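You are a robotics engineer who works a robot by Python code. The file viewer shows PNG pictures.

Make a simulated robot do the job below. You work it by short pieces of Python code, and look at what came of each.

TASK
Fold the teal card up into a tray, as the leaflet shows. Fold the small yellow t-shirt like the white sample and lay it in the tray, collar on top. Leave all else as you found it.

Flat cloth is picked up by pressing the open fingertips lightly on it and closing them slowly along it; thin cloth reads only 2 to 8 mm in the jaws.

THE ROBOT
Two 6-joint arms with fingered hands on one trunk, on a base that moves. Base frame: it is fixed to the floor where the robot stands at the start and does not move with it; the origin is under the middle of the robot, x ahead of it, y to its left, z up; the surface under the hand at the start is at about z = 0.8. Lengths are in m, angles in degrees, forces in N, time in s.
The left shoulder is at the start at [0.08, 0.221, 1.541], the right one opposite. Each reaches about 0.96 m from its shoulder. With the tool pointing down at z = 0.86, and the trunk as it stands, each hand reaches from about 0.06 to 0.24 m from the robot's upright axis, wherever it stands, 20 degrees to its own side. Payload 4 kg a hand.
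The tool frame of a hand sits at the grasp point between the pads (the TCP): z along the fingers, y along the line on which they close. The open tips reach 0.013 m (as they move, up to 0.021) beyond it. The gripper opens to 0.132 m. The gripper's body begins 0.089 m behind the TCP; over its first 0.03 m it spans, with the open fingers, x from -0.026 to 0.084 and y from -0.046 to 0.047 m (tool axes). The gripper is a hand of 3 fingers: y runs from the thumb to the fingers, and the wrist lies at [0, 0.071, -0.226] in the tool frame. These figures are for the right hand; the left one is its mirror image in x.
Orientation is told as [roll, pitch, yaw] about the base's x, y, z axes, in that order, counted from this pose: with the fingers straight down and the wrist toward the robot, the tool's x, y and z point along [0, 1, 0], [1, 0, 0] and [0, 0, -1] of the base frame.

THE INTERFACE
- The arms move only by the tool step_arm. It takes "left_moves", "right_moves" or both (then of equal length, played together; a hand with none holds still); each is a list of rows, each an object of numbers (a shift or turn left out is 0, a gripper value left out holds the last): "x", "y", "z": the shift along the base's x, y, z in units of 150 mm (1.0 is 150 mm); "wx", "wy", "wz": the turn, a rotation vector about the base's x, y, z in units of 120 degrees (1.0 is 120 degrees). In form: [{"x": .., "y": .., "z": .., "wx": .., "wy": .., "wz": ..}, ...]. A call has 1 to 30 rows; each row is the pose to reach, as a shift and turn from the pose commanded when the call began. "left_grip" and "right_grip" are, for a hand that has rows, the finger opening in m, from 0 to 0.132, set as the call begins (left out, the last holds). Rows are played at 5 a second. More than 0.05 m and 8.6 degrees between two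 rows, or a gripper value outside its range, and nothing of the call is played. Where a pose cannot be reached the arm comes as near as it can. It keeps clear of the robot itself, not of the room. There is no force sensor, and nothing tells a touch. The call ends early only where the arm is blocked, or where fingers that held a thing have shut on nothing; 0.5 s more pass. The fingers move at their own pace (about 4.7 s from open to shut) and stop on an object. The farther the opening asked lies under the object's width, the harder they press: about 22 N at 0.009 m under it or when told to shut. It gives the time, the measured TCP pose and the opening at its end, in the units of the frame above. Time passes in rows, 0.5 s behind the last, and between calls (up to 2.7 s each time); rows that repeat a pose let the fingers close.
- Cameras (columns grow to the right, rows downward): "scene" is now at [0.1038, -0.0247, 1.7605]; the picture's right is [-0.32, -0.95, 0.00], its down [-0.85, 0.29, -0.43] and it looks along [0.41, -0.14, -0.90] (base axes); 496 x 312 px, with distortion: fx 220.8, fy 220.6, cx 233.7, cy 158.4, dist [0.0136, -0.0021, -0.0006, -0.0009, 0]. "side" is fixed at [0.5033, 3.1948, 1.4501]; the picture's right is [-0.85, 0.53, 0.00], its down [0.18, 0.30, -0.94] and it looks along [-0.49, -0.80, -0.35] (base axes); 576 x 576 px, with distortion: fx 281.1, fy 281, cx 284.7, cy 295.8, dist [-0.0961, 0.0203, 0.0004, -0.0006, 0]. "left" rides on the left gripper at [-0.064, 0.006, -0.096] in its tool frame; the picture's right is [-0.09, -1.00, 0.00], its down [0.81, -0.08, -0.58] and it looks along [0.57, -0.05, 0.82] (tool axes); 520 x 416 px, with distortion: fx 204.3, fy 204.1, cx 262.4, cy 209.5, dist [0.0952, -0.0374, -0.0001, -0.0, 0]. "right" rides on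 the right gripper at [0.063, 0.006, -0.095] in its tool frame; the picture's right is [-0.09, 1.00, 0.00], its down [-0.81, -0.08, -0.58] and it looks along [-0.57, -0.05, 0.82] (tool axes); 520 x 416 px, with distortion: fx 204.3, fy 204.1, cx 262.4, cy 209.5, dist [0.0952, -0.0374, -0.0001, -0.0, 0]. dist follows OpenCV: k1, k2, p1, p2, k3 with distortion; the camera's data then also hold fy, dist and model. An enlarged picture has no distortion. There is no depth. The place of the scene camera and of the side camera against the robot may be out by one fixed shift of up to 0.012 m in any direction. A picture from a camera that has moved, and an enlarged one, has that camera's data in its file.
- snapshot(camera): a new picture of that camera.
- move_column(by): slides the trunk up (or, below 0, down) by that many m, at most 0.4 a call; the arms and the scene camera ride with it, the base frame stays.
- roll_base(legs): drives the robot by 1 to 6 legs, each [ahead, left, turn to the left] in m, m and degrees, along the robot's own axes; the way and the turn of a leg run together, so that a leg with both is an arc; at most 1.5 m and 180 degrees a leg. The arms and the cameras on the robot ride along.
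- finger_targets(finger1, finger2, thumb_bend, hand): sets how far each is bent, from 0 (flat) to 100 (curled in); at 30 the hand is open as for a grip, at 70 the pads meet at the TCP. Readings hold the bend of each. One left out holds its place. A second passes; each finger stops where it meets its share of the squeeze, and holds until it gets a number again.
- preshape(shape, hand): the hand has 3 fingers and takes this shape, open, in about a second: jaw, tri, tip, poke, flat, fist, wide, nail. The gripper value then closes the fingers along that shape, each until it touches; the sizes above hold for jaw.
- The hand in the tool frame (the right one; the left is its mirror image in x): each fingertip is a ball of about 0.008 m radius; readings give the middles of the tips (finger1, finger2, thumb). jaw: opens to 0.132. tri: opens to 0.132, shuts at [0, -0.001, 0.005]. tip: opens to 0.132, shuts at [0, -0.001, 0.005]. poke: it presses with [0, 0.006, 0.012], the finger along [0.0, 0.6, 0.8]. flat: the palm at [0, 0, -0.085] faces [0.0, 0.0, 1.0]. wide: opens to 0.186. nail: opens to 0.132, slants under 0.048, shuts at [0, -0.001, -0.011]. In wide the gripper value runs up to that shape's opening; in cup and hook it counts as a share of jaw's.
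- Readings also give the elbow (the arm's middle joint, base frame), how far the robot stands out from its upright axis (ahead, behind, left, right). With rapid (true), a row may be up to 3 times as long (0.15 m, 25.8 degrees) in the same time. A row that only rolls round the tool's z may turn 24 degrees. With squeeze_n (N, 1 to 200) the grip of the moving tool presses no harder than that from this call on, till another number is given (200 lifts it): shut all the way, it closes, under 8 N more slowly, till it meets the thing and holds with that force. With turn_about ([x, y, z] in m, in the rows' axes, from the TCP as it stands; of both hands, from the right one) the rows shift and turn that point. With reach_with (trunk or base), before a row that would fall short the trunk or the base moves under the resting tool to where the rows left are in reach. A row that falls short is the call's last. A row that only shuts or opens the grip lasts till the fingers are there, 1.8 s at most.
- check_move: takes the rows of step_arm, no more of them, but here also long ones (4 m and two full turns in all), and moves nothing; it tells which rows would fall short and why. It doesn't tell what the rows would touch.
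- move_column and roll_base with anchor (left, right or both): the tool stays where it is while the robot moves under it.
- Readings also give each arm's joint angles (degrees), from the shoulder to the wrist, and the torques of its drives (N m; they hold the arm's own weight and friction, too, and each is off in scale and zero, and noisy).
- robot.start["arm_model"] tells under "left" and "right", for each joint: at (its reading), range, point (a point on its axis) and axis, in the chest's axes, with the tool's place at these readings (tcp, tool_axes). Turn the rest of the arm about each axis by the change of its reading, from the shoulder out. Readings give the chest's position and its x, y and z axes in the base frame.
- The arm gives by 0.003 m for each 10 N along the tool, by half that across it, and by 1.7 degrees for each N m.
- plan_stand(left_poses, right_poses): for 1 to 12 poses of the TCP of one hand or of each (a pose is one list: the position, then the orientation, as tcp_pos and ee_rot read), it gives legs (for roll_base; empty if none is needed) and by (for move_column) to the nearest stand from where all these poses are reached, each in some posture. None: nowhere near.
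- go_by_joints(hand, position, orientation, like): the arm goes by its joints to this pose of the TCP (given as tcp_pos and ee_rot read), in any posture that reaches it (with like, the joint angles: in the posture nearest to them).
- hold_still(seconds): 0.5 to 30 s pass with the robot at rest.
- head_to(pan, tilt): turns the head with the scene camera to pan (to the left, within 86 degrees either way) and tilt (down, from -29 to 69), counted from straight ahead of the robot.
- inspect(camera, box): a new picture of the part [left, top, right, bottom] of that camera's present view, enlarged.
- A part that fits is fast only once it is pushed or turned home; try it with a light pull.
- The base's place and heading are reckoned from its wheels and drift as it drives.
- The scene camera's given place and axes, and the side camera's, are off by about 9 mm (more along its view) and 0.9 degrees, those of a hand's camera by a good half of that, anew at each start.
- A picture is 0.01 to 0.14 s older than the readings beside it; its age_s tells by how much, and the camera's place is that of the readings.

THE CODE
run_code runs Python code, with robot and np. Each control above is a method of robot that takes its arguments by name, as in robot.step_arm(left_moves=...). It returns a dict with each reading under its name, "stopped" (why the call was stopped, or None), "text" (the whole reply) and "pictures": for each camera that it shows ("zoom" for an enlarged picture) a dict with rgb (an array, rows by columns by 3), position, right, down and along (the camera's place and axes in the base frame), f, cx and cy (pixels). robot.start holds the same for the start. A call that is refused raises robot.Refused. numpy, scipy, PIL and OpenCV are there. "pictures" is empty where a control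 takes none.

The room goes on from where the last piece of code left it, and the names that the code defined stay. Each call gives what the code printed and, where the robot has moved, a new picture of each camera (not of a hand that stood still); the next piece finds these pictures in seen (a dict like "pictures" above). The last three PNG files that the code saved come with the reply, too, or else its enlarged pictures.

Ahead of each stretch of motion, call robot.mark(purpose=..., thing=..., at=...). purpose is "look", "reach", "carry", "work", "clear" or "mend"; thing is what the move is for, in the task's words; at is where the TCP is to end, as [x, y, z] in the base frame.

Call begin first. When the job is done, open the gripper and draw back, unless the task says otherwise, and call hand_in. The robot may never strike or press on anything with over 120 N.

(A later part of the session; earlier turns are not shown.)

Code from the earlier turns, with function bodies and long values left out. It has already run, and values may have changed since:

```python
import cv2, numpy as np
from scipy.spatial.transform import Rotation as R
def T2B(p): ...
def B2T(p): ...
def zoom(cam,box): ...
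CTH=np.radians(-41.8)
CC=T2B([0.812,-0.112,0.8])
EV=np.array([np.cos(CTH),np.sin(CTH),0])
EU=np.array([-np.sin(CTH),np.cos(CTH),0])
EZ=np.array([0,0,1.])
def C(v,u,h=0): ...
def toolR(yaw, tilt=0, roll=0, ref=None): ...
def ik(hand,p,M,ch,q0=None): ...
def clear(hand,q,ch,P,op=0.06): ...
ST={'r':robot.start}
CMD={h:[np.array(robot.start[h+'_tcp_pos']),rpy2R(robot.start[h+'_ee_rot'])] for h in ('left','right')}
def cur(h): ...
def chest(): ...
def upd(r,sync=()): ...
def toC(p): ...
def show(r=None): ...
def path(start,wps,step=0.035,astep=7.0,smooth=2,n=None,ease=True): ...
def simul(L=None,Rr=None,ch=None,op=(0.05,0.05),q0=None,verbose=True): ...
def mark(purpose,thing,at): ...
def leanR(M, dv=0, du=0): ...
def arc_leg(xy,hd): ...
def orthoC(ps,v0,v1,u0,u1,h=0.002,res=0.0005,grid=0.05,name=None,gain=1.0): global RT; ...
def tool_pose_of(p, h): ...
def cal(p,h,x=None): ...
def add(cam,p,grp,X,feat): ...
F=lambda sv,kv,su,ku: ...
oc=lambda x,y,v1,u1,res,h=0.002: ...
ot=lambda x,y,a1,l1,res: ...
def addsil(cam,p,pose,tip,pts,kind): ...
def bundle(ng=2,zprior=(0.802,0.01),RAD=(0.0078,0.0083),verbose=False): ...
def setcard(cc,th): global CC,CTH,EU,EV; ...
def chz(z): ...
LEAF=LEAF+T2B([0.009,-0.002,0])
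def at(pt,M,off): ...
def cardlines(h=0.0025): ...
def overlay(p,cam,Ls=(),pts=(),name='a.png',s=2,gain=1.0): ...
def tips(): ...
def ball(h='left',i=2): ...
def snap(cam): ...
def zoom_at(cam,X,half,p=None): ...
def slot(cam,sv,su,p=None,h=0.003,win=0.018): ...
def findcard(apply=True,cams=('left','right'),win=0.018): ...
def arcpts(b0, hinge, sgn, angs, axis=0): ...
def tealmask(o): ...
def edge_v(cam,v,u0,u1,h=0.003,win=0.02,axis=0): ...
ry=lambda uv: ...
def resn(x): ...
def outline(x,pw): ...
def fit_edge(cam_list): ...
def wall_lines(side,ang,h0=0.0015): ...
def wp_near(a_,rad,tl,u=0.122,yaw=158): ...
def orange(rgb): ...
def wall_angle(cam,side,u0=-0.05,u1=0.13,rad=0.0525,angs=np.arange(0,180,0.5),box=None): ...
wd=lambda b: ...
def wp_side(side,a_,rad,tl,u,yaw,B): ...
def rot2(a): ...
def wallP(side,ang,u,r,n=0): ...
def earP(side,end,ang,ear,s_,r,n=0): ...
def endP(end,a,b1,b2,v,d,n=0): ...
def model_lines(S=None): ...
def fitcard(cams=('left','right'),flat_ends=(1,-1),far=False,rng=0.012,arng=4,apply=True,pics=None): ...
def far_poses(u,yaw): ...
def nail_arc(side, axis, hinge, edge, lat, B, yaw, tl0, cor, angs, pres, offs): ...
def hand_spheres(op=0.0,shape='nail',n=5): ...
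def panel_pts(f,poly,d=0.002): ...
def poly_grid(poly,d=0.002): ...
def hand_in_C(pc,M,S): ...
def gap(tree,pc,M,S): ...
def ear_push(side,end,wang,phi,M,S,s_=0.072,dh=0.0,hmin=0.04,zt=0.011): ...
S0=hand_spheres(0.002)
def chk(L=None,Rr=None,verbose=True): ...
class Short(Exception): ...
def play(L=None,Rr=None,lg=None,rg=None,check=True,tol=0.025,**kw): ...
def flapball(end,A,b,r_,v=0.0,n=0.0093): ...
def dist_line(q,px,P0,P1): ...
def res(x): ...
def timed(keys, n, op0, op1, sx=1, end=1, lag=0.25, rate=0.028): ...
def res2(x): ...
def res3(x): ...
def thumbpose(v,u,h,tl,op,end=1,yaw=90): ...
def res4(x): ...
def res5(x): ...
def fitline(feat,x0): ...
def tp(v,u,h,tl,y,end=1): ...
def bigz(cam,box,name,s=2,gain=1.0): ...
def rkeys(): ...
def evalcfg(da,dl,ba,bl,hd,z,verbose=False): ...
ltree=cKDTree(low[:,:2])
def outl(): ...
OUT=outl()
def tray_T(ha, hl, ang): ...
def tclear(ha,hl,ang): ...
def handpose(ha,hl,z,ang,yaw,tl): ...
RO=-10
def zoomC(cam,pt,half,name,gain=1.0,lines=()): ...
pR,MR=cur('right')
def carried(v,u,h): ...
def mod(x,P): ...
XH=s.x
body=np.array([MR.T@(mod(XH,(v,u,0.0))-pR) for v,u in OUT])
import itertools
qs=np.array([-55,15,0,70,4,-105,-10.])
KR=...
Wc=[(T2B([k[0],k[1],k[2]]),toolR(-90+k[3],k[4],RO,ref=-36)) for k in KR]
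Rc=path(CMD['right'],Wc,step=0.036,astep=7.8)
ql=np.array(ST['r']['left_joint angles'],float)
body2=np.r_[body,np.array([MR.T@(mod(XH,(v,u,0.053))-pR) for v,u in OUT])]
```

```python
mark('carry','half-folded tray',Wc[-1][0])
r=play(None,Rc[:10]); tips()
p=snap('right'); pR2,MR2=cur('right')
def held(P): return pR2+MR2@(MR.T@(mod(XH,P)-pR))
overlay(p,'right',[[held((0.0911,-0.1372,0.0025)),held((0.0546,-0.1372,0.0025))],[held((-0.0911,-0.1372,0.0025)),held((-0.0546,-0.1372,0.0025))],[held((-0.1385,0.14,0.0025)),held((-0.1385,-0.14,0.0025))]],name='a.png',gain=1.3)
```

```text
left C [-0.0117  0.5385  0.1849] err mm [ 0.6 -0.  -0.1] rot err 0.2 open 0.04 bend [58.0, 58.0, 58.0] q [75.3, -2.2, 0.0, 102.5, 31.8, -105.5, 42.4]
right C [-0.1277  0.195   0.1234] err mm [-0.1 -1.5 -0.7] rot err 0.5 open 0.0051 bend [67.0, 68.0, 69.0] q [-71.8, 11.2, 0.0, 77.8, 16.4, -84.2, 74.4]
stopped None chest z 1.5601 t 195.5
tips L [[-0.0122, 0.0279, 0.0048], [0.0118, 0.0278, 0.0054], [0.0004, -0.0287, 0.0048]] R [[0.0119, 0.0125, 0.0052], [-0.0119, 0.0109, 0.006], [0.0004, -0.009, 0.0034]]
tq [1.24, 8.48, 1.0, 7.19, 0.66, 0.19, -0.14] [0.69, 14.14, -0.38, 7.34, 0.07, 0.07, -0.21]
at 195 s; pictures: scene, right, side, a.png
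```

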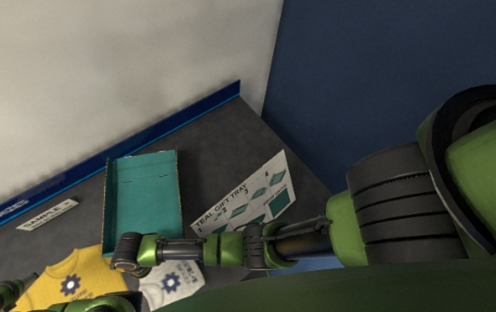

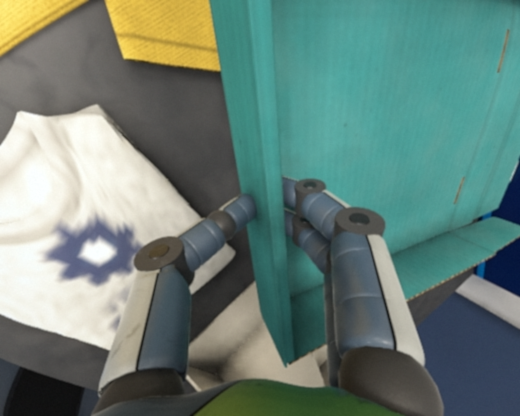

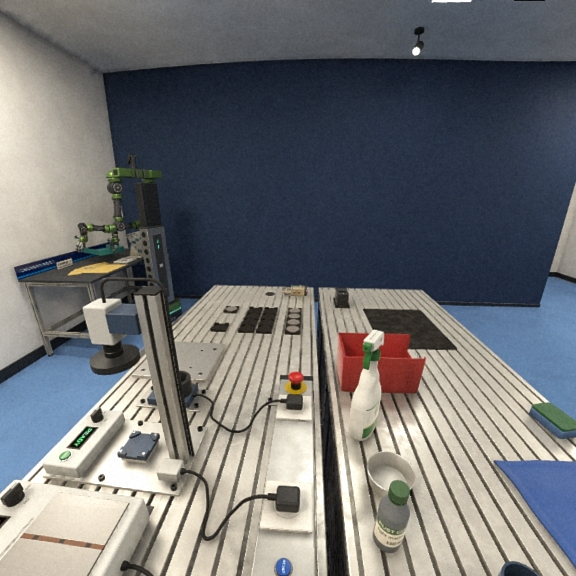

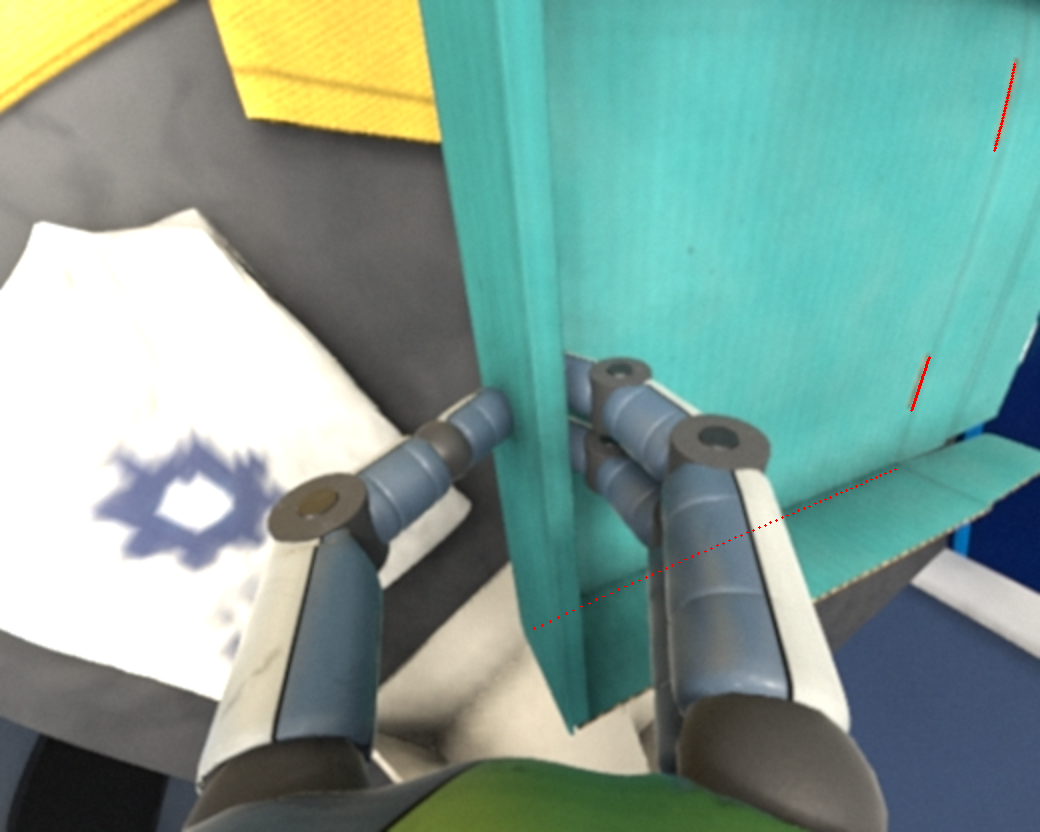

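```python
SET=(T2B([0.768,-0.264,0.8375]),toolR(-90+178,-19,RO,ref=-36))
Rd=Rc[10:]+[(T2B([0.768,-0.263,0.85]),toolR(88,-21,RO,ref=-36)),(T2B([0.768,-0.264,0.841]),toolR(88,-20,RO,ref=-36)),SET]
simul(None,Rd,op=(0.04,0.01))
r=play(None,Rd); tips()
bigz('scene',[90,120,260,270],'a.png',gain=1.2)
```

```text
n 25 bad [] {'r-leaf': (0.051, 'wrist', 8), 'r-board': (0.221, 'wrist', 23), 'arms': (0.042, 'upper/wrist', 0)} maxjump {'right': 12} end q {'left': array([  75.,   -2.,  102.,   32., -106.,   42.]), 'right': array([-20.,  35.,  25., -22., -71., -82.])}
left C [-0.0117  0.5384  0.185 ] err mm [ 0.6 -0.1  0. ] rot err 0.2 open 0.04 bend [58.0, 58.0, 58.0] q [75.5, -2.2, 0.0, 102.5, 31.9, -105.6, 42.2]
right C [ 0.0344 -0.1684  0.0372] err mm [ 0.8 -1.  -0.3] rot err 0.3 open 0.0051 bend [68.0, 69.0, 69.0] q [-20.2, 32.4, 0.0, 30.0, -21.6, -73.1, -82.1]
stopped None chest z 1.5601 t 201.0
tips L [[-0.0122, 0.0279, 0.0048], [0.0118, 0.0278, 0.0054], [0.0004, -0.0287, 0.0048]] R [[0.0119, 0.0125, 0.0052], [-0.0117, 0.0095, 0.0042], [0.0005, -0.0103, 0.0041]]
tq [1.17, 7.37, 0.85, 7.18, 0.74, 0.11, -0.06] [0.39, 18.71, -0.05, 5.5, -0.12, -0.19, -0.15]
at 201 s; pictures: scene, right, side, a.png
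```

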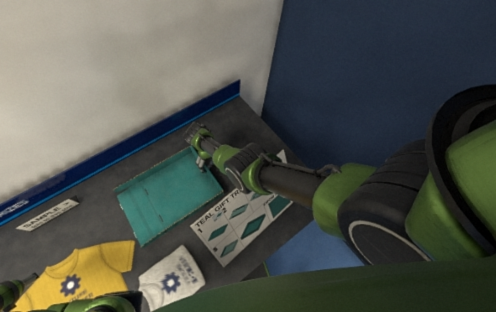

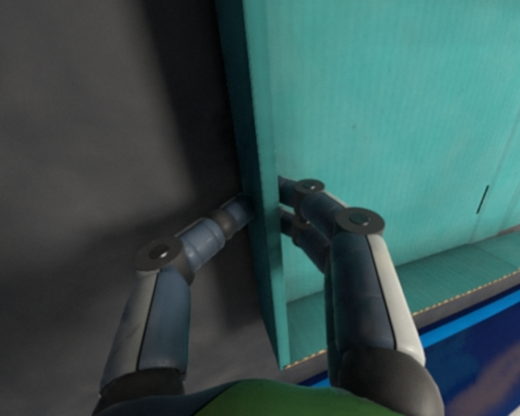

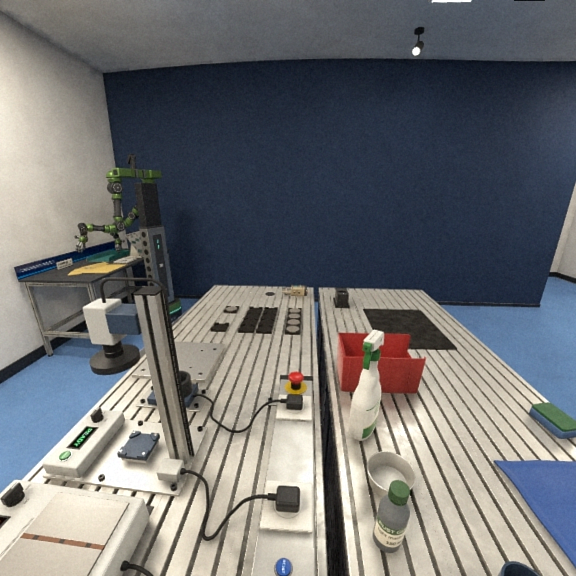

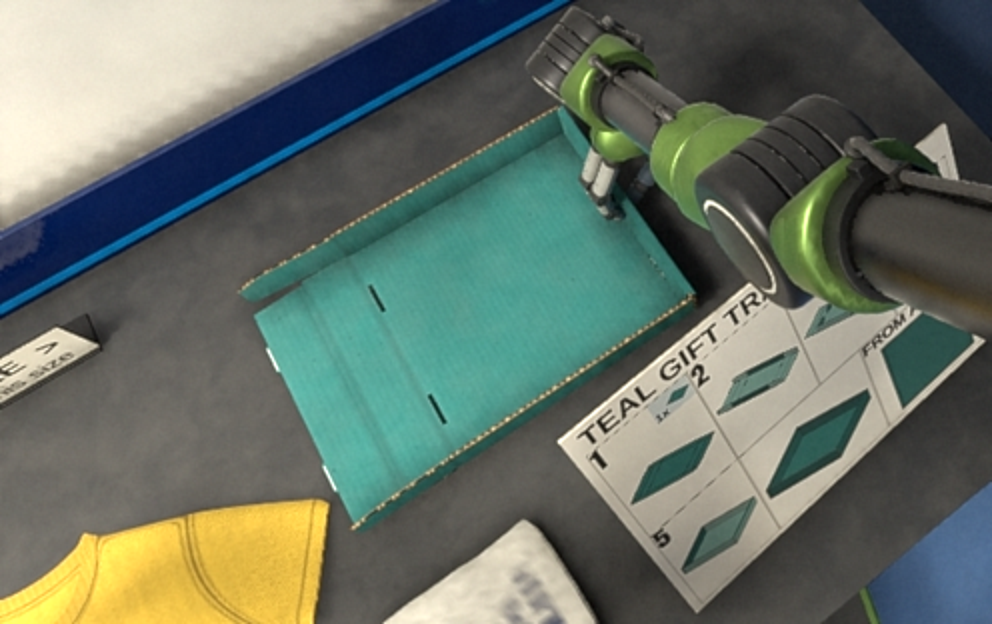

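```python
pR2,MR2=cur('right'); c0=held((0,0,0)); c1=held((0,-0.2,0)); d=(c1-c0); th=np.arctan2(d[1],d[0])-np.pi/2
setcard(np.array([c0[0],c0[1],0.8]),th); print(B2T(CC),np.degrees(CTH)+36)
STATE={'w':{-1:90,1:90},'e':{(-1,1):0,(1,1):0,(-1,-1):90,(1,-1):90},'end':{1:(0,0,0),-1:(90,90,90)}}
p=snap('right'); overlay(p,'right',model_lines(),name='a.png',gain=1.3)
p=zoom('scene',[90,120,260,270]); overlay(p,'scene',model_lines(),name='b.png',s=2)
p=snap('left'); overlay(p,'left',model_lines(),name='c.png',gain=1.0)
```

```text
[ 0.769  -0.1245  0.8   ] 0.014972915335086157
at 201 s; pictures: a.png, b.png, c.png
```

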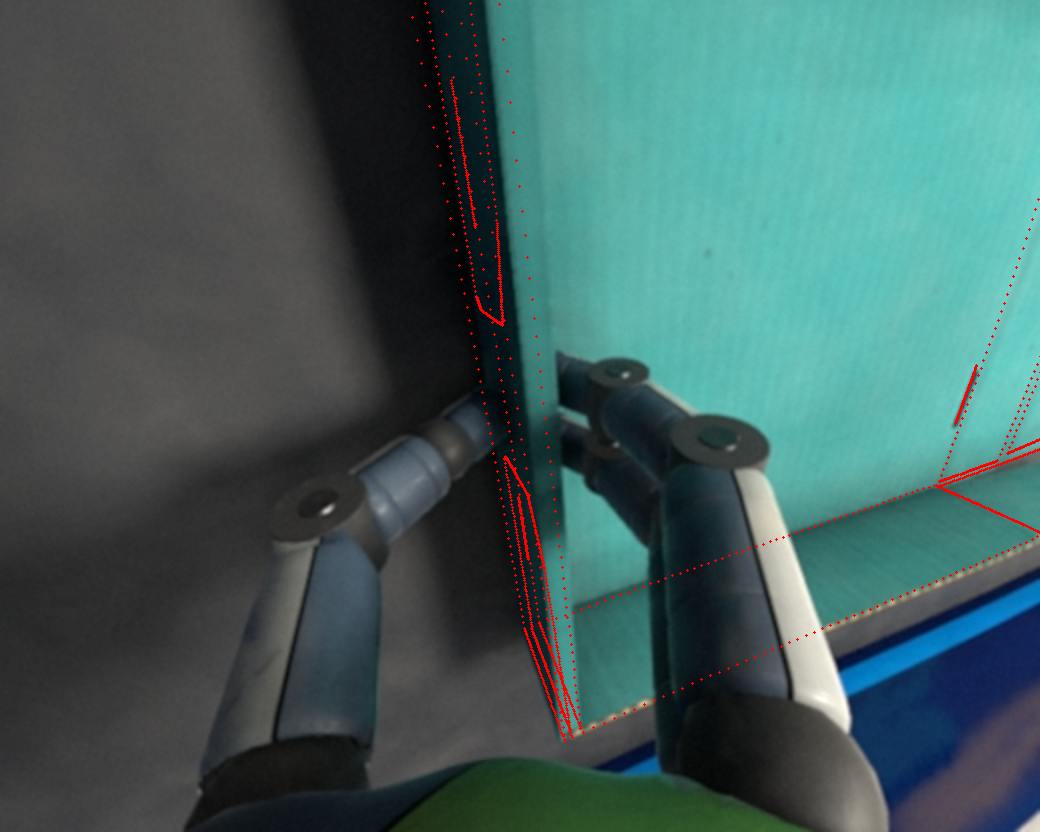

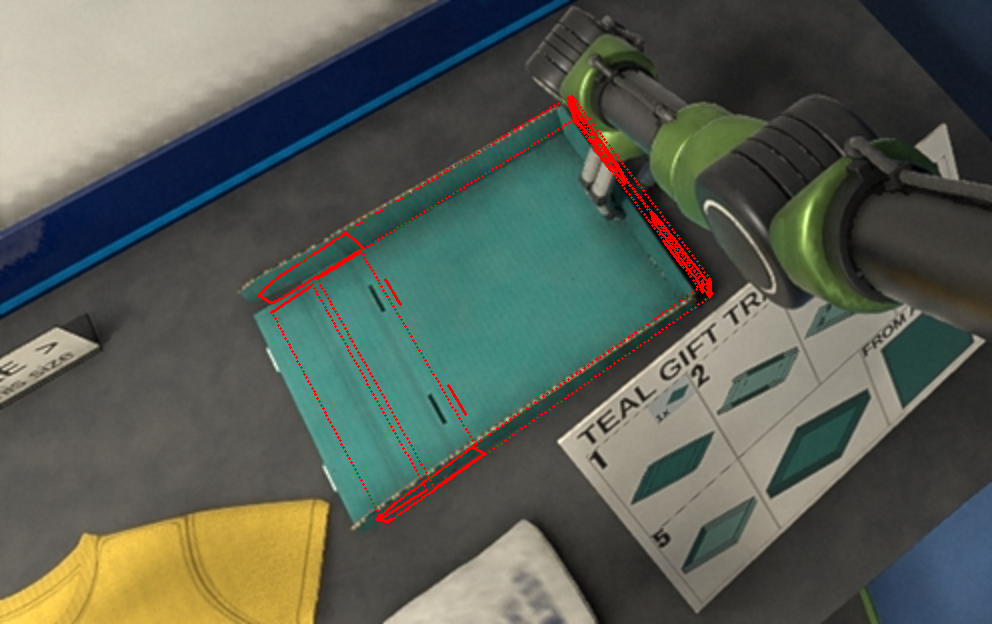

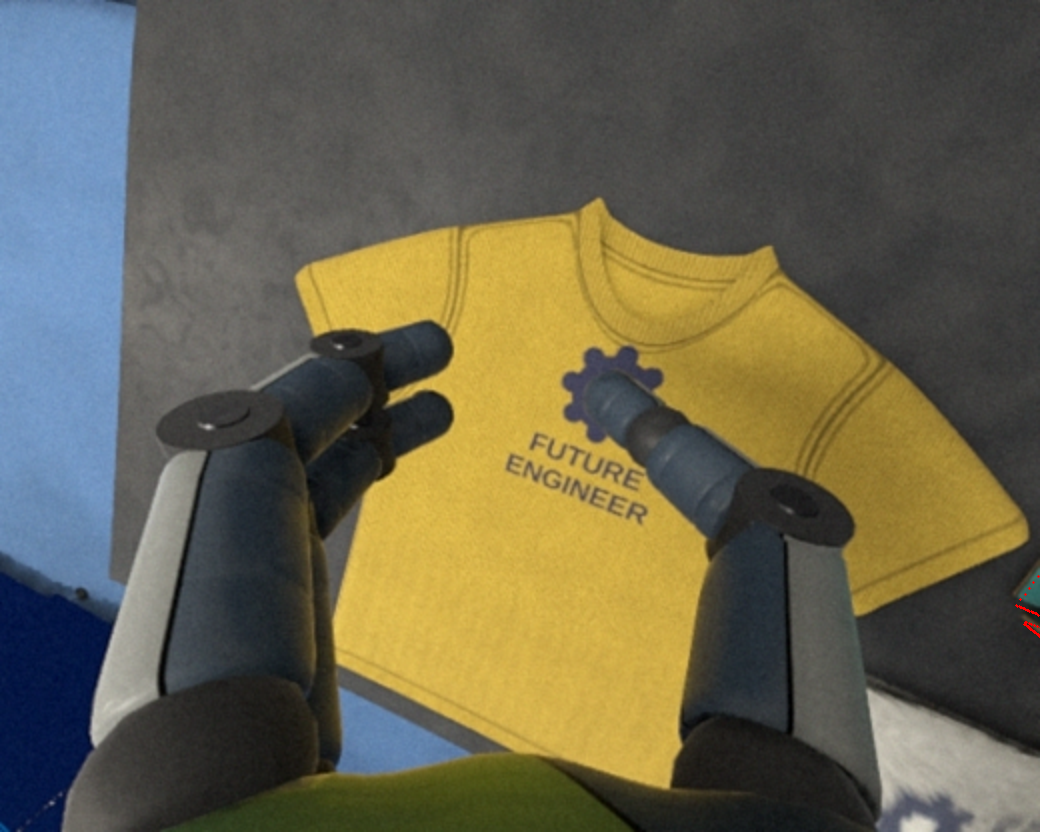

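```python
phis=[0,30,60,90,120,146]
Wf=[]
for ph,yw in zip(phis,[128,124,118,110,102,95]):
    M=toolR(yw,0,6 if ph<40 else 0); pc,n=ear_push(1,1,89,ph,M,S0,hmin=0.029); print(ph,pc.round(3)); Wf.append((C(*pc),M))
pre=(Wf[0][0]+0.012*EV,Wf[0][1])
La=path(CMD['left'],[(C(0.08,0.36,0.14),leanR(toolR(112),-10,-8)),(pre[0]+0.05*EZ+0.02*EU,pre[1]),pre],n=22)
HOLD=(C(-0.012,-0.043,0.005),toolR(95))
Wr=[(C(0,-0.142,0.042),toolR(89,-14,-8)),(C(-0.003,-0.142,0.08),toolR(91,-4,-3)),(C(-0.01,-0.06,0.085),toolR(94)),(C(-0.012,-0.043,0.05),toolR(95)),(C(-0.012,-0.043,0.016),toolR(95))]
Ra=[CMD['right']]*2+path(CMD['right'],Wr,n=18)+[(C(-0.012,-0.043,0.009),toolR(95)),HOLD]
chk(La,Ra); q1,_,_=simul(La,Ra,op=(0.003,0.132))
Lf=path(pre,Wf,step=0.024); q2,_,_=simul(Lf,None,q0=q1,op=(0.003,0.132))
print(np.array([toC(p_) for p_,_ in Ra]).round(3))
```

```text
0 [0.181 0.213 0.018]
30 [0.126 0.217 0.018]
60 [0.09  0.199 0.018]
90 [0.067 0.178 0.019]
120 [0.059 0.136 0.018]
146 [0.078 0.095 0.018]
check: ['right hand would fall short: row 21, 22 (row 21: the arm is stretched; short by 0.008 m and 0.0 degrees; the last pose is in reach with the trunk moved by -0.1 m; with reach_with the robot looks for a place from which the rows are in reach)']
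n 22 bad [('r', 19), ('r', 20), ('r', 21)] {'l-leaf': (0.207, 'elb', 14), 'l-board': (0.035, 'cam', 21), 'r-leaf': (0.048, 'elb', 9), 'r-board': (0.221, 'wrist', 0), 'arms': (0.153, 'fore/wrist', 21)} maxjump {'left': 7, 'right': 12} end q {'left': array([ 18.,  26.,  36.,  45., -40.,  96.]), 'right': array([-40.,  41.,   5., -41., -67., -49.])}
n 12 bad [] {'l-leaf': (0.148, 'elb', 10), 'l-board': (0.048, 'cam', 0), 'arms': (0.057, 'wrist/wrist', 11)} maxjump {'left': 6} end q {'left': array([  6.,  14.,  55.,  44., -63.,  88.]), 'right': array([-40.,  41.,   5., -41., -67., -49.])}
[[-0.001 -0.139  0.037]
 [-0.001 -0.139  0.037]
 [-0.001 -0.14   0.039]
 [-0.    -0.141  0.041]
 [-0.    -0.142  0.045]
 [-0.001 -0.142  0.052]
 [-0.001 -0.142  0.06 ]
 [-0.002 -0.14   0.069]
 [-0.004 -0.131  0.076]
 [-0.005 -0.117  0.081]
 [-0.006 -0.103  0.082]
 [-0.008 -0.088  0.083]
 [-0.009 -0.074  0.082]
 [-0.01  -0.061  0.077]
 [-0.011 -0.052  0.068]
 [-0.012 -0.047  0.056]
 [-0.012 -0.044  0.045]
 [-0.012 -0.043  0.034]
 [-0.012 -0.043  0.025]
 [-0.012 -0.043  0.016]
 [-0.012 -0.043  0.009]
 [-0.012 -0.043  0.005]]
at 201 s; pictures: scene, side
```

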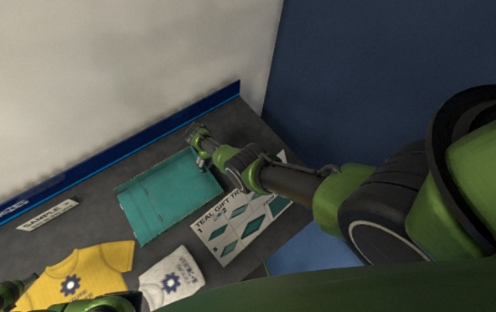

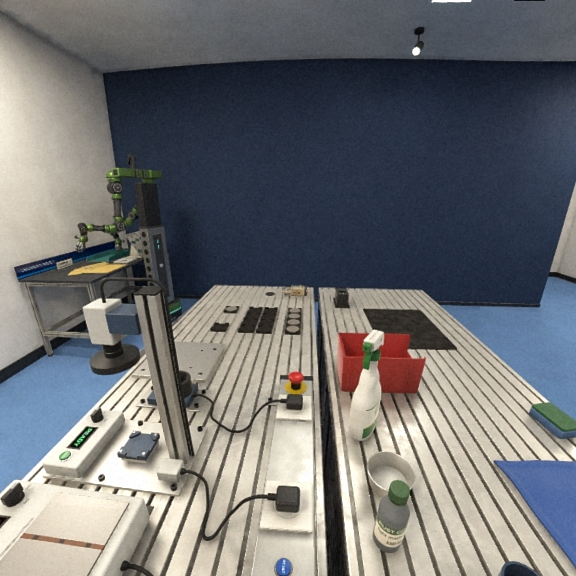

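```python
HOLD=(C(-0.025,-0.058,0.005),toolR(-70,0,-3))
Wr=[(C(0,-0.142,0.045),toolR(88,-13,-7)),(C(-0.005,-0.14,0.085),toolR(65,-8,-2)),(C(-0.015,-0.09,0.09),toolR(15,-6,0)),(C(-0.024,-0.06,0.075),toolR(-35,-2,-2)),(C(-0.025,-0.058,0.04),toolR(-66,0,-3)),(C(-0.025,-0.058,0.017),HOLD[1])]
Ra=[CMD['right']]*2+path(CMD['right'],Wr,n=24,ease=False)+[(C(-0.025,-0.058,0.010),HOLD[1]),HOLD]
La=path(CMD['left'],[(C(0.08,0.36,0.14),leanR(toolR(112),-10,-8)),(pre[0]+0.05*EZ+0.02*EU,pre[1]),pre],n=len(Ra))
chk(La,Ra); q1,_,_=simul(La,Ra,op=(0.003,0.132)); q2,_,_=simul(Lf,None,q0=q1,op=(0.003,0.132))
print(max(np.degrees(np.linalg.norm(R.from_matrix(Ra[i+1][1]@Ra[i][1].T).as_rotvec())) for i in range(len(Ra)-1)))
for k,(p_,M_) in enumerate(Ra):
    op=min(0.132,0.005+0.028*(0.2*k+0.4)); print(k,toC(p_+M_@[0,-op/2-0.009,0.004])[1:].round(3),toC(p_+M_@[0,op/2+0.008,0.005])[1:].round(3),end=' | ')
```

```text
check: ok
n 28 bad [] {'l-leaf': (0.207, 'elb', 18), 'l-board': (0.035, 'cam', 27), 'r-leaf': (0.03, 'fore', 25), 'r-board': (0.221, 'f2', 13), 'arms': (0.219, 'wrist/cam', 27)} maxjump {'left': 6, 'right': 12} end q {'left': array([ 18.,  26.,  36.,  45., -40.,  96.]), 'right': array([-22.,  27.,  32.,  41., -73.,  56.])}
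n 12 bad [] {'l-leaf': (0.148, 'elb', 10), 'l-board': (0.048, 'cam', 0), 'arms': (0.073, 't/cam', 11)} maxjump {'left': 6} end q {'left': array([  6.,  14.,  55.,  44., -63.,  88.]), 'right': array([-22.,  27.,  32.,  41., -73.,  56.])}
6.914264079197538
0 [-0.154  0.028] [-0.123  0.038] | 1 [-0.157  0.027] [-0.12   0.039] | 2 [-0.162  0.038] [-0.119  0.047] | 3 [-0.165  0.049] [-0.117  0.058] | 4 [-0.167  0.061] [-0.114  0.069] | 5 [-0.165  0.068] [-0.11   0.076] | 6 [-0.162  0.073] [-0.104  0.081] | 7 [-0.157  0.076] [-0.099  0.084] | 8 [-0.15   0.078] [-0.093  0.086] | 9 [-0.142  0.079] [-0.088  0.087] | 10 [-0.133  0.079] [-0.084  0.088] | 11 [-0.123  0.079] [-0.081  0.088] | 12 [-0.113  0.079] [-0.079  0.088] | 13 [-0.102  0.078] [-0.079  0.087] | 14 [-0.091  0.077] [-0.08   0.086] | 15 [-0.079  0.076] [-0.082  0.085] | 16 [-0.067  0.074] [-0.085  0.083] | 17 [-0.055  0.073] [-0.088  0.08 ] | 18 [-0.043  0.07 ] [-0.093  0.077] | 19 [-0.031  0.068] [-0.098  0.073] | 20 [-0.019  0.064] [-0.104  0.068] | 21 [-0.009  0.059] [-0.11   0.062] | 22 [-0.002  0.053] [-0.115  0.055] | 23 [0.004 0.045] [-0.12   0.046] | 24 [0.009 0.036] [-0.124  0.035] | 25 [0.013 0.013] [-0.127  0.012] | 26 [0.013 0.006] [-0.127  0.005] | 27 [0.013 0.001] [-0.127  0.   ] |
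at 201 s; pictures: scene, side
```

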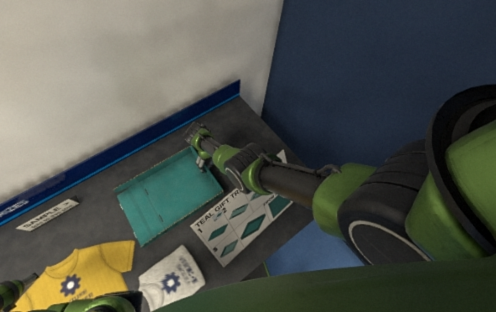

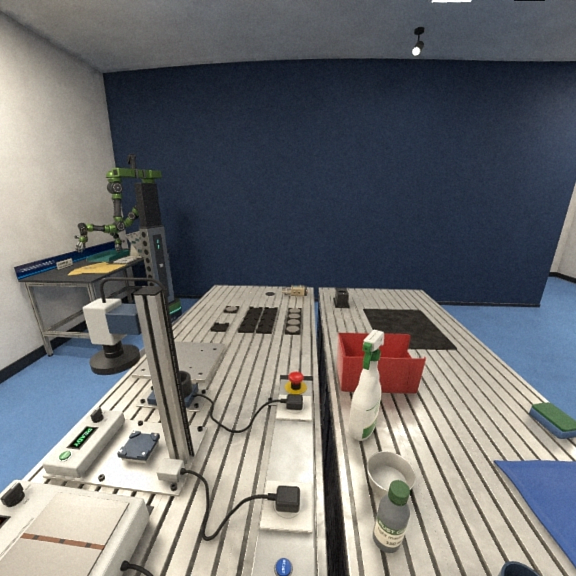

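```python
HOLD=(C(-0.028,-0.048,0.005),toolR(-70,0,-2))
Wr=[(C(0,-0.142,0.045),toolR(88,-13,-7)),(C(-0.005,-0.14,0.087),toolR(67,-8,-2)),(C(-0.015,-0.085,0.09),toolR(15,-6,0)),(C(-0.026,-0.05,0.07),toolR(-38,-2,-2)),(C(-0.028,-0.048,0.035),toolR(-68,0,-2)),(C(-0.028,-0.048,0.017),HOLD[1])]
Ra=[CMD['right']]*2+path(CMD['right'],Wr,n=22,ease=False)+[(C(-0.028,-0.048,0.010),HOLD[1]),HOLD]
La=path(CMD['left'],[(C(0.08,0.36,0.14),leanR(toolR(112),-10,-8)),(pre[0]+0.05*EZ+0.02*EU,pre[1]),pre],n=len(Ra))
ok=chk(La,Ra); q1,_,_=simul(La,Ra,op=(0.003,0.132))
if ok:
    mark('reach','second pair of ears of the teal card',pre[0])
    upd(robot.preshape(shape='nail',hand='left'))
    r=play(La,Ra,lg=0.003,rg=0.132)
    fitcard(cams=('right','left'),flat_ends=(1,),rng=0.004,arng=2)
    p=snap('left'); overlay(p,'left',model_lines(),name='a.png',gain=1.2)
    p=snap('right'); overlay(p,'right',model_lines(),name='b.png',gain=1.2)
    zoomC('right',C(-0.073,-0.137,0.005),40,'c.png',2.0)
```

```text
check: ok
n 26 bad [] {'l-leaf': (0.207, 'elb', 17), 'l-board': (0.035, 'cam', 25), 'r-leaf': (0.032, 'fore', 23), 'r-board': (0.221, 'wrist', 0), 'arms': (0.211, 'wrist/cam', 25)} maxjump {'left': 6, 'right': 13} end q {'left': array([ 18.,  26.,  36.,  45., -40.,  96.]), 'right': array([-24.,  27.,  31.,  41., -73.,  57.])}
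left C [0.1936 0.2125 0.0182] err mm [ 0.7 -0.3  0.2] rot err 0.2 open 0.0032 bend [74.0, 74.0, 57.0] q [18.0, 25.8, 0.0, 35.6, 45.8, -40.2, 95.1]
right C [-0.0264 -0.048   0.0135] err mm [ 1.6 -0.   8.5] rot err 0.5 open 0.1318 bend [30.0, 29.0, 28.0] q [-24.2, 25.3, 0.0, 35.8, 40.5, -74.7, 60.2]
stopped None chest z 1.5602 t 208.5
fitcard [ 5.4 -0.7] 0.63 score 26.9
at 208 s; pictures: scene, right, left, side, a.png, b.png, c.png
```

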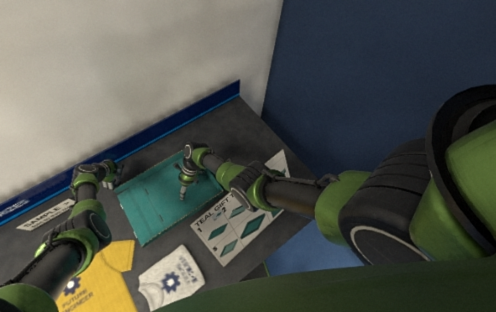

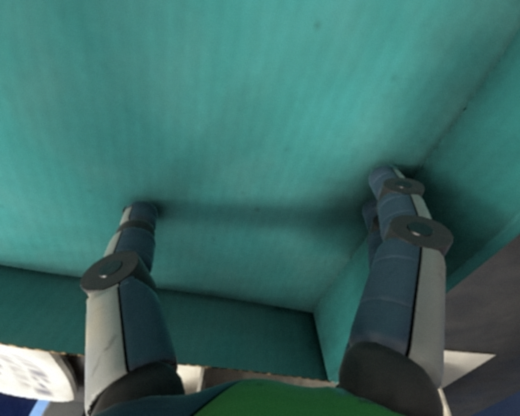

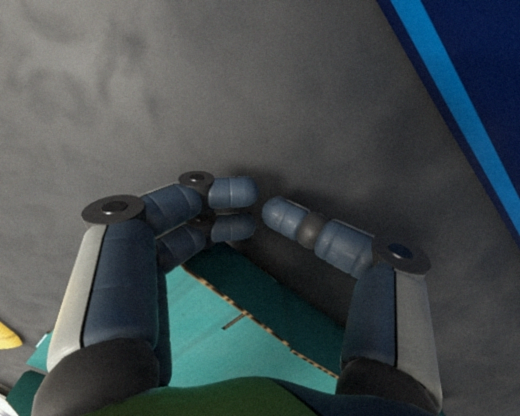

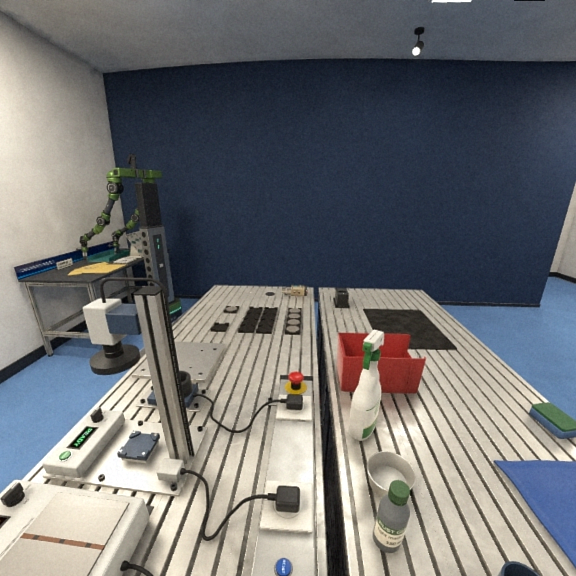

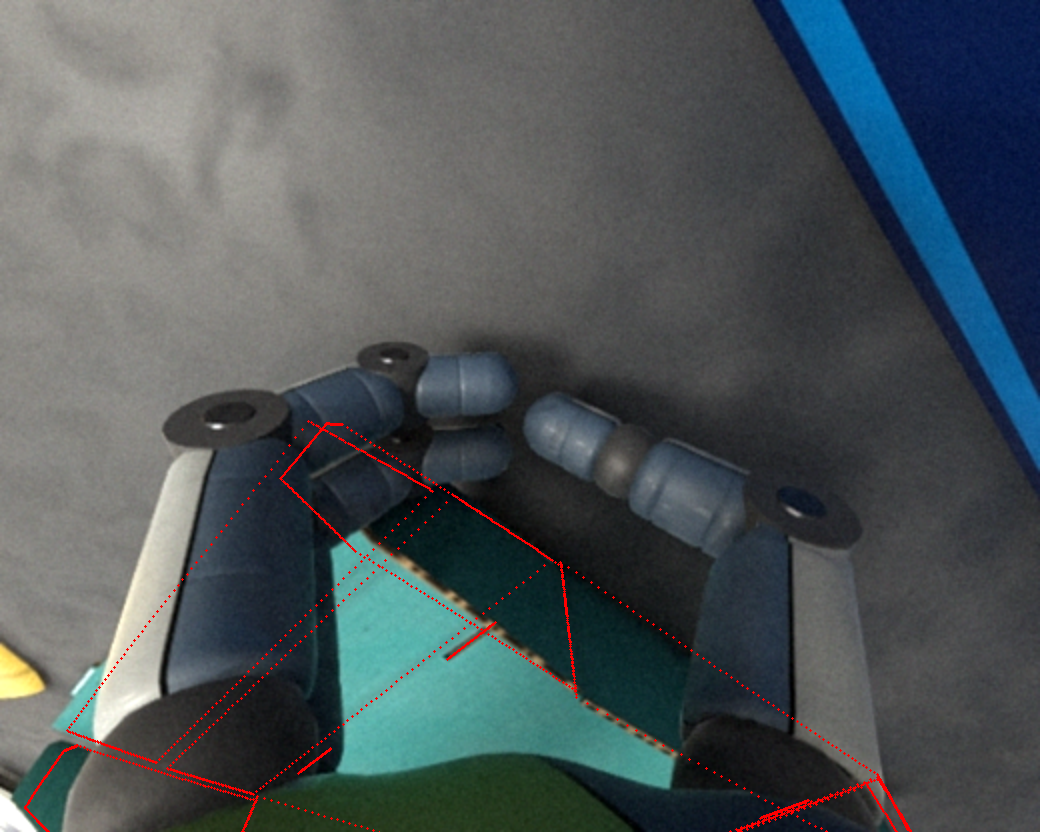

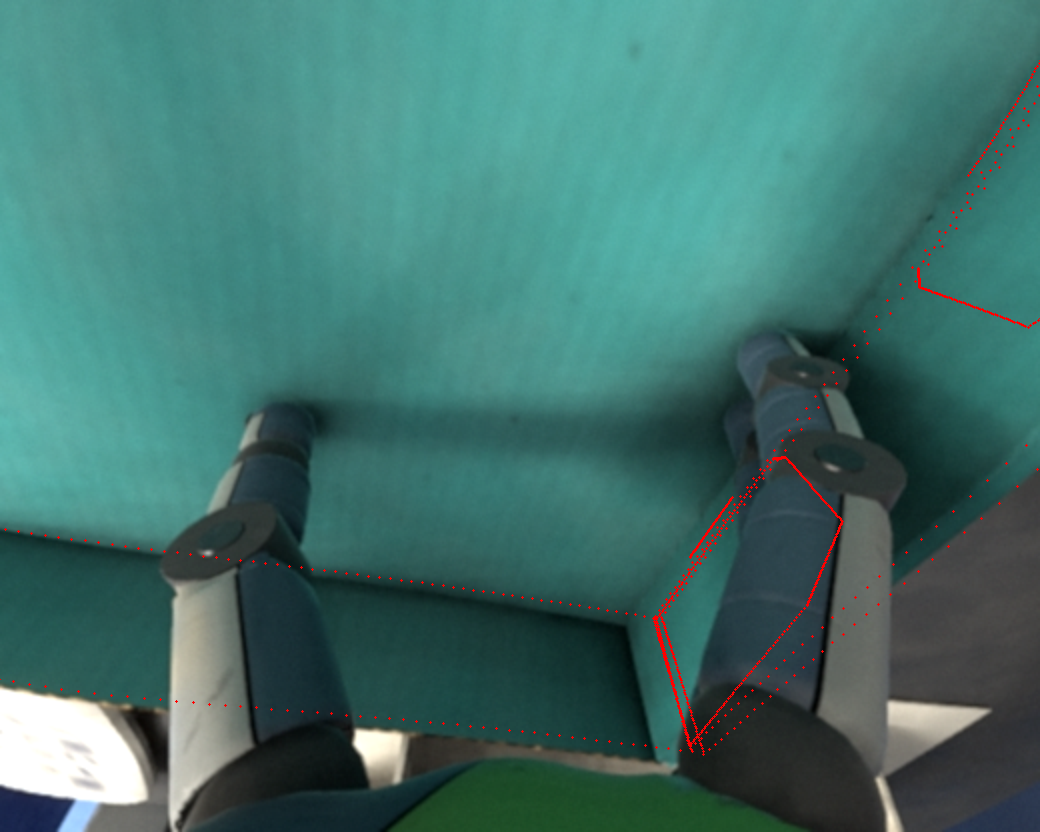

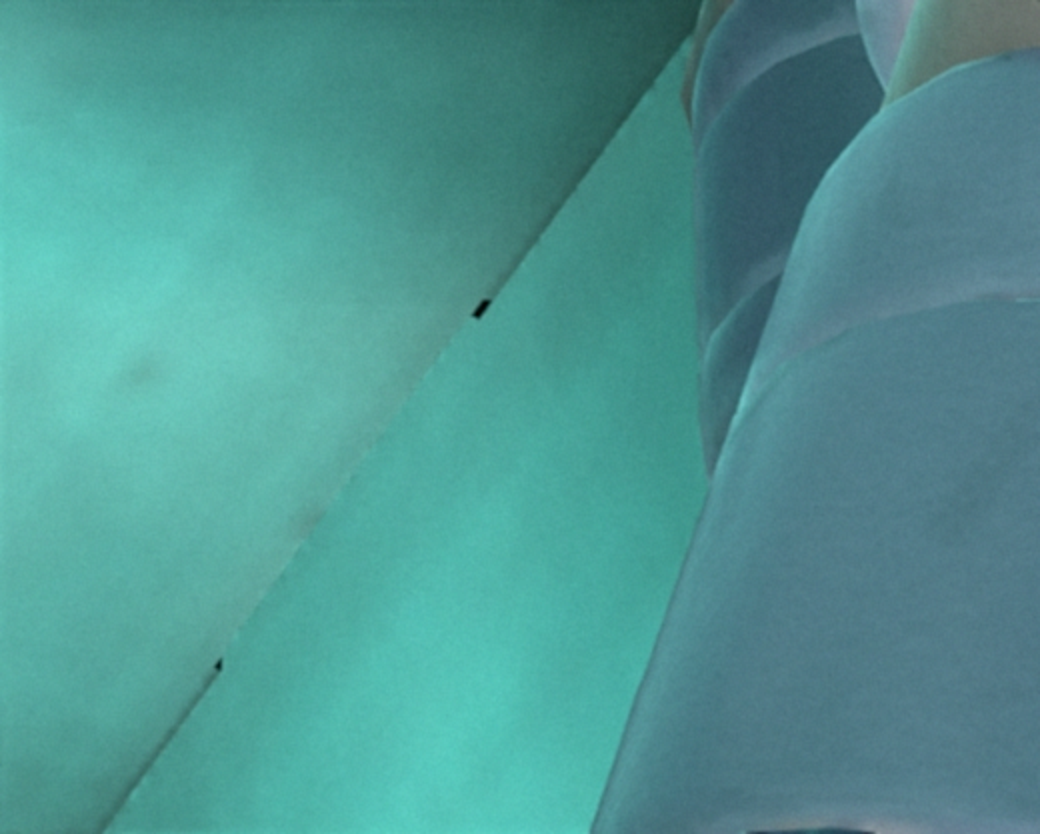

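```python
import inspect as _i
print(CC, CTH, B2T(CC))
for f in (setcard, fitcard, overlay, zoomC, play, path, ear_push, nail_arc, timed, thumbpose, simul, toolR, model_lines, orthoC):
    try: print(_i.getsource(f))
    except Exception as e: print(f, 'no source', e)
```

```text
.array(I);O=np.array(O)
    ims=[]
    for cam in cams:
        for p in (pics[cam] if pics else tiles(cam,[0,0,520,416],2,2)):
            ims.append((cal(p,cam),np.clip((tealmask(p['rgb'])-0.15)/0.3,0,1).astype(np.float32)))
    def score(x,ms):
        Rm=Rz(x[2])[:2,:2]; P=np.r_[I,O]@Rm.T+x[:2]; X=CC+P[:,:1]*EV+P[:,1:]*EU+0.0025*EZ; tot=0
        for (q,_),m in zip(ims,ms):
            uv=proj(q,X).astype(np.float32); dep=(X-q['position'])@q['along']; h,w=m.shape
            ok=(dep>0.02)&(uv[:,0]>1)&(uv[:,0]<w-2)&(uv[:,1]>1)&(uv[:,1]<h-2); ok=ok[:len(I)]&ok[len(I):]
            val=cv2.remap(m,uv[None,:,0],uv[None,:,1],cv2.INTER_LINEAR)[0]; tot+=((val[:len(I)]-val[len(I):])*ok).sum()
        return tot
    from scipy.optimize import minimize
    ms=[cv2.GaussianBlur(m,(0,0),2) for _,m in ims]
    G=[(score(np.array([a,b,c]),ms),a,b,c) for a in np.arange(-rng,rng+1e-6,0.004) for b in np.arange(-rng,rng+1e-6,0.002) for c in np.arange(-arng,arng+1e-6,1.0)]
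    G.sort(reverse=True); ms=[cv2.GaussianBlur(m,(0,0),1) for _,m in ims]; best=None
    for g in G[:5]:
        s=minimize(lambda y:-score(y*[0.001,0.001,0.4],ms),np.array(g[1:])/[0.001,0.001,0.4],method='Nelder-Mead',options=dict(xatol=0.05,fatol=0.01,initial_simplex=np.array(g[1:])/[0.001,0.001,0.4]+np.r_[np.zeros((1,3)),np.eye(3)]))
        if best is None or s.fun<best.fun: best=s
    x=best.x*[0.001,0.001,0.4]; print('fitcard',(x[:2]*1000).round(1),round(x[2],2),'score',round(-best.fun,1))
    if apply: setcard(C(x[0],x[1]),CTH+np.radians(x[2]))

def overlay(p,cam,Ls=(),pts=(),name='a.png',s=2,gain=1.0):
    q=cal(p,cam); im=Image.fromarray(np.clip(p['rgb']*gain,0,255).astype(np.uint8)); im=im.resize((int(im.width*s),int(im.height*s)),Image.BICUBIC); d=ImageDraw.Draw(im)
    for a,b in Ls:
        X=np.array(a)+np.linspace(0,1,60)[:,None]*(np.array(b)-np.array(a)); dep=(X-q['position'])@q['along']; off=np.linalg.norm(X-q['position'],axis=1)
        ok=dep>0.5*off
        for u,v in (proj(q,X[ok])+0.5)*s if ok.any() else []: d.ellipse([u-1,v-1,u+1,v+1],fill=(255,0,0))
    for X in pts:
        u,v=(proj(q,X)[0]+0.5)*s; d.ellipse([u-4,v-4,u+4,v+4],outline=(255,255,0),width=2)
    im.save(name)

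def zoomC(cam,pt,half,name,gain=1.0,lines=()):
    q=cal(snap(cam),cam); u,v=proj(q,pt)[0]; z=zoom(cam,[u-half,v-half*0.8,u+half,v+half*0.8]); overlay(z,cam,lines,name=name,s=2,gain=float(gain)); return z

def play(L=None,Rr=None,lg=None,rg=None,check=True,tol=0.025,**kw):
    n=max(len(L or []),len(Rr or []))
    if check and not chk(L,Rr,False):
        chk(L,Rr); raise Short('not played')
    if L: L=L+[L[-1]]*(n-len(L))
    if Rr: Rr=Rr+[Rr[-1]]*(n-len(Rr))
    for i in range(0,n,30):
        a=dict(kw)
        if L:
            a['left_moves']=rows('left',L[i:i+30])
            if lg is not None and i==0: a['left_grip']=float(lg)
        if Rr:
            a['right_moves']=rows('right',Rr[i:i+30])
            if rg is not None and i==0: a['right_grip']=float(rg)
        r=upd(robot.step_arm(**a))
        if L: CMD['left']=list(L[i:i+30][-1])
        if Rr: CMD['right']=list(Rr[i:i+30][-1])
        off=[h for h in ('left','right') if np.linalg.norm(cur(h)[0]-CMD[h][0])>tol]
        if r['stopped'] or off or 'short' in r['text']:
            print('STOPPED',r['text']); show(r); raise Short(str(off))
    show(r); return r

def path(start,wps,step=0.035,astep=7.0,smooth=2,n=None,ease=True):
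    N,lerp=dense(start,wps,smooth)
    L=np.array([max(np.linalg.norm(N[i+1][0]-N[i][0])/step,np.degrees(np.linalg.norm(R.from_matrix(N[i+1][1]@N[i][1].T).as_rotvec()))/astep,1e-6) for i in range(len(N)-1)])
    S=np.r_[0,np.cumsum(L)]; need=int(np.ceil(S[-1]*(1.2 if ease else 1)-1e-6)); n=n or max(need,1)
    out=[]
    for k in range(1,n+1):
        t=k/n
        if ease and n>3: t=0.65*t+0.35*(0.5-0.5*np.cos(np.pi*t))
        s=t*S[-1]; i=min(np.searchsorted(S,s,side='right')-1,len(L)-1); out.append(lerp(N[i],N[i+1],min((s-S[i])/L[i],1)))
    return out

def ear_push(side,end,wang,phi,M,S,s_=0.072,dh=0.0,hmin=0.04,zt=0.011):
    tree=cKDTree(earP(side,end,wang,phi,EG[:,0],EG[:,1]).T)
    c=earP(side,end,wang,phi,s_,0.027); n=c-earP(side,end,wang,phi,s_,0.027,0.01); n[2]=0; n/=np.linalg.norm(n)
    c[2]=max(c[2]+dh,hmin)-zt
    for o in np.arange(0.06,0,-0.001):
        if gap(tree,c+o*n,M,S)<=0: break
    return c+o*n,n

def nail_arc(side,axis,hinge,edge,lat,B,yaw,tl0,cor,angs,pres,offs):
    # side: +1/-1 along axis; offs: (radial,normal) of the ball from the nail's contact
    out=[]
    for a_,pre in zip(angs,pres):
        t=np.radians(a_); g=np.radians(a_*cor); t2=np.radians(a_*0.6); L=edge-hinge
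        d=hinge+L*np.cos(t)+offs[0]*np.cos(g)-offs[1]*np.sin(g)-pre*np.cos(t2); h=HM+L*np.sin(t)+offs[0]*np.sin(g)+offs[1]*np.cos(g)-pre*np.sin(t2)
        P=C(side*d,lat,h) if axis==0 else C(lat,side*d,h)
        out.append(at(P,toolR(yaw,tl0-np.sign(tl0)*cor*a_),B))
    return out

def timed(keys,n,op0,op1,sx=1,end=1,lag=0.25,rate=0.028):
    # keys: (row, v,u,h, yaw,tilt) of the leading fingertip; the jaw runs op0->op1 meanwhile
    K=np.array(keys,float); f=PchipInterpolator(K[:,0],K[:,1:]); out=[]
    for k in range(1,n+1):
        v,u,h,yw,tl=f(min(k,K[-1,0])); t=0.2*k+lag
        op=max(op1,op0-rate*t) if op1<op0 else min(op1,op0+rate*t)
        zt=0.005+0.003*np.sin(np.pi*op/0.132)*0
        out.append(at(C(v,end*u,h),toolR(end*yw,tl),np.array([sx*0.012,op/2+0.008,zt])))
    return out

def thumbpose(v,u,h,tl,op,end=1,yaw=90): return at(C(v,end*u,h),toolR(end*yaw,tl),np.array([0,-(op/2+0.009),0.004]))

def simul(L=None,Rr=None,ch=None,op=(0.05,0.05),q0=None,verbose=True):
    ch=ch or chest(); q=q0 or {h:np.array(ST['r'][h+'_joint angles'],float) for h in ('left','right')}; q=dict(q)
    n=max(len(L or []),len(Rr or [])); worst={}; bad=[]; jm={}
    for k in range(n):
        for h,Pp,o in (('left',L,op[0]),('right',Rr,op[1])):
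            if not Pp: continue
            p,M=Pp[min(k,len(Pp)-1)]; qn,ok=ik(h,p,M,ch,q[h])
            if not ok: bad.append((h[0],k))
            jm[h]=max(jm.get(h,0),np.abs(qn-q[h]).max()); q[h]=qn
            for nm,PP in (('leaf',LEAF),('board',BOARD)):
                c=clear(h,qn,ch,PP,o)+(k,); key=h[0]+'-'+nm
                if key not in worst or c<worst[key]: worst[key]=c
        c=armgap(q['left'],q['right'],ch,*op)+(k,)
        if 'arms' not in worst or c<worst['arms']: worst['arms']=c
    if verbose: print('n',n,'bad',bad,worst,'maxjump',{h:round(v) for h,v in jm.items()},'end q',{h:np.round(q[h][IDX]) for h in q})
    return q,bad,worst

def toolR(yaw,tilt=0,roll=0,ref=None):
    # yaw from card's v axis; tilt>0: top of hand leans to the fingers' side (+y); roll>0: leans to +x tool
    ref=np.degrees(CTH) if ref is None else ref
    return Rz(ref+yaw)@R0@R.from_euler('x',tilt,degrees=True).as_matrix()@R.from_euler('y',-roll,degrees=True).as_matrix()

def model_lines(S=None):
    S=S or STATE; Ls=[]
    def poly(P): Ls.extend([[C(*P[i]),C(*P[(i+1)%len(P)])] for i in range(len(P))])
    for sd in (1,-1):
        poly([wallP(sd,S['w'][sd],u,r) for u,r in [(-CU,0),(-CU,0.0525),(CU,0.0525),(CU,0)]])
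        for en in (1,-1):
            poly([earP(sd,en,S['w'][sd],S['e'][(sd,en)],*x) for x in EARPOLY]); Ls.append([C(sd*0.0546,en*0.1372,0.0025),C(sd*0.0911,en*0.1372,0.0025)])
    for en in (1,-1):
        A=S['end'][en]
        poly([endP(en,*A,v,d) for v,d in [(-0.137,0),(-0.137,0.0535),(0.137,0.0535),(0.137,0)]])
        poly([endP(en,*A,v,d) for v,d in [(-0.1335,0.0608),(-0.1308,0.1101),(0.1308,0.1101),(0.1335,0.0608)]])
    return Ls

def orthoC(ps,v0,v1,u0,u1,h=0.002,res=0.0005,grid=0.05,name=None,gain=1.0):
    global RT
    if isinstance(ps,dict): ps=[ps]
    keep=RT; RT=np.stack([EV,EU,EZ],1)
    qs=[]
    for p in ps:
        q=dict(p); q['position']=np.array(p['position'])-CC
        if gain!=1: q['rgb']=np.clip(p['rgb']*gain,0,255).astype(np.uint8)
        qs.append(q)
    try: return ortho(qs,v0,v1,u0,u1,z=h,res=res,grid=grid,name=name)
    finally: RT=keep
at 208 s; pictures: none, as the robot has not moved
```

```python
print(CC, np.degrees(CTH), B2T(CC))
CC_fit, CTH_fit = CC.copy(), CTH
for cam,nm in (('left','a.png'),('right','b.png'),('scene','c.png')):
    p=snap(cam); overlay(p,cam,model_lines(),name=nm,s=2.2,gain=1.2)
show(ST['r'])
```

```text
[ 0.553  -0.5565  0.8   ] -35.355733719502645 [ 0.7745 -0.1252  0.8   ]
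left C [0.1905 0.2111 0.0182] err mm [ 0.6 -0.3  0.2] rot err 0.2 open 0.0032 bend [74.0, 74.0, 57.0] q [18.0, 25.8, 0.0, 35.6, 45.8, -40.2, 95.1]
right C [-0.0323 -0.047   0.0135] err mm [ 1.6 -0.   8.5] rot err 0.5 open 0.1318 bend [30.0, 29.0, 28.0] q [-24.2, 25.3, 0.0, 35.8, 40.5, -74.7, 60.2]
stopped None chest z 1.5602 t 208.5
at 208 s; pictures: a.png, b.png, c.png
```

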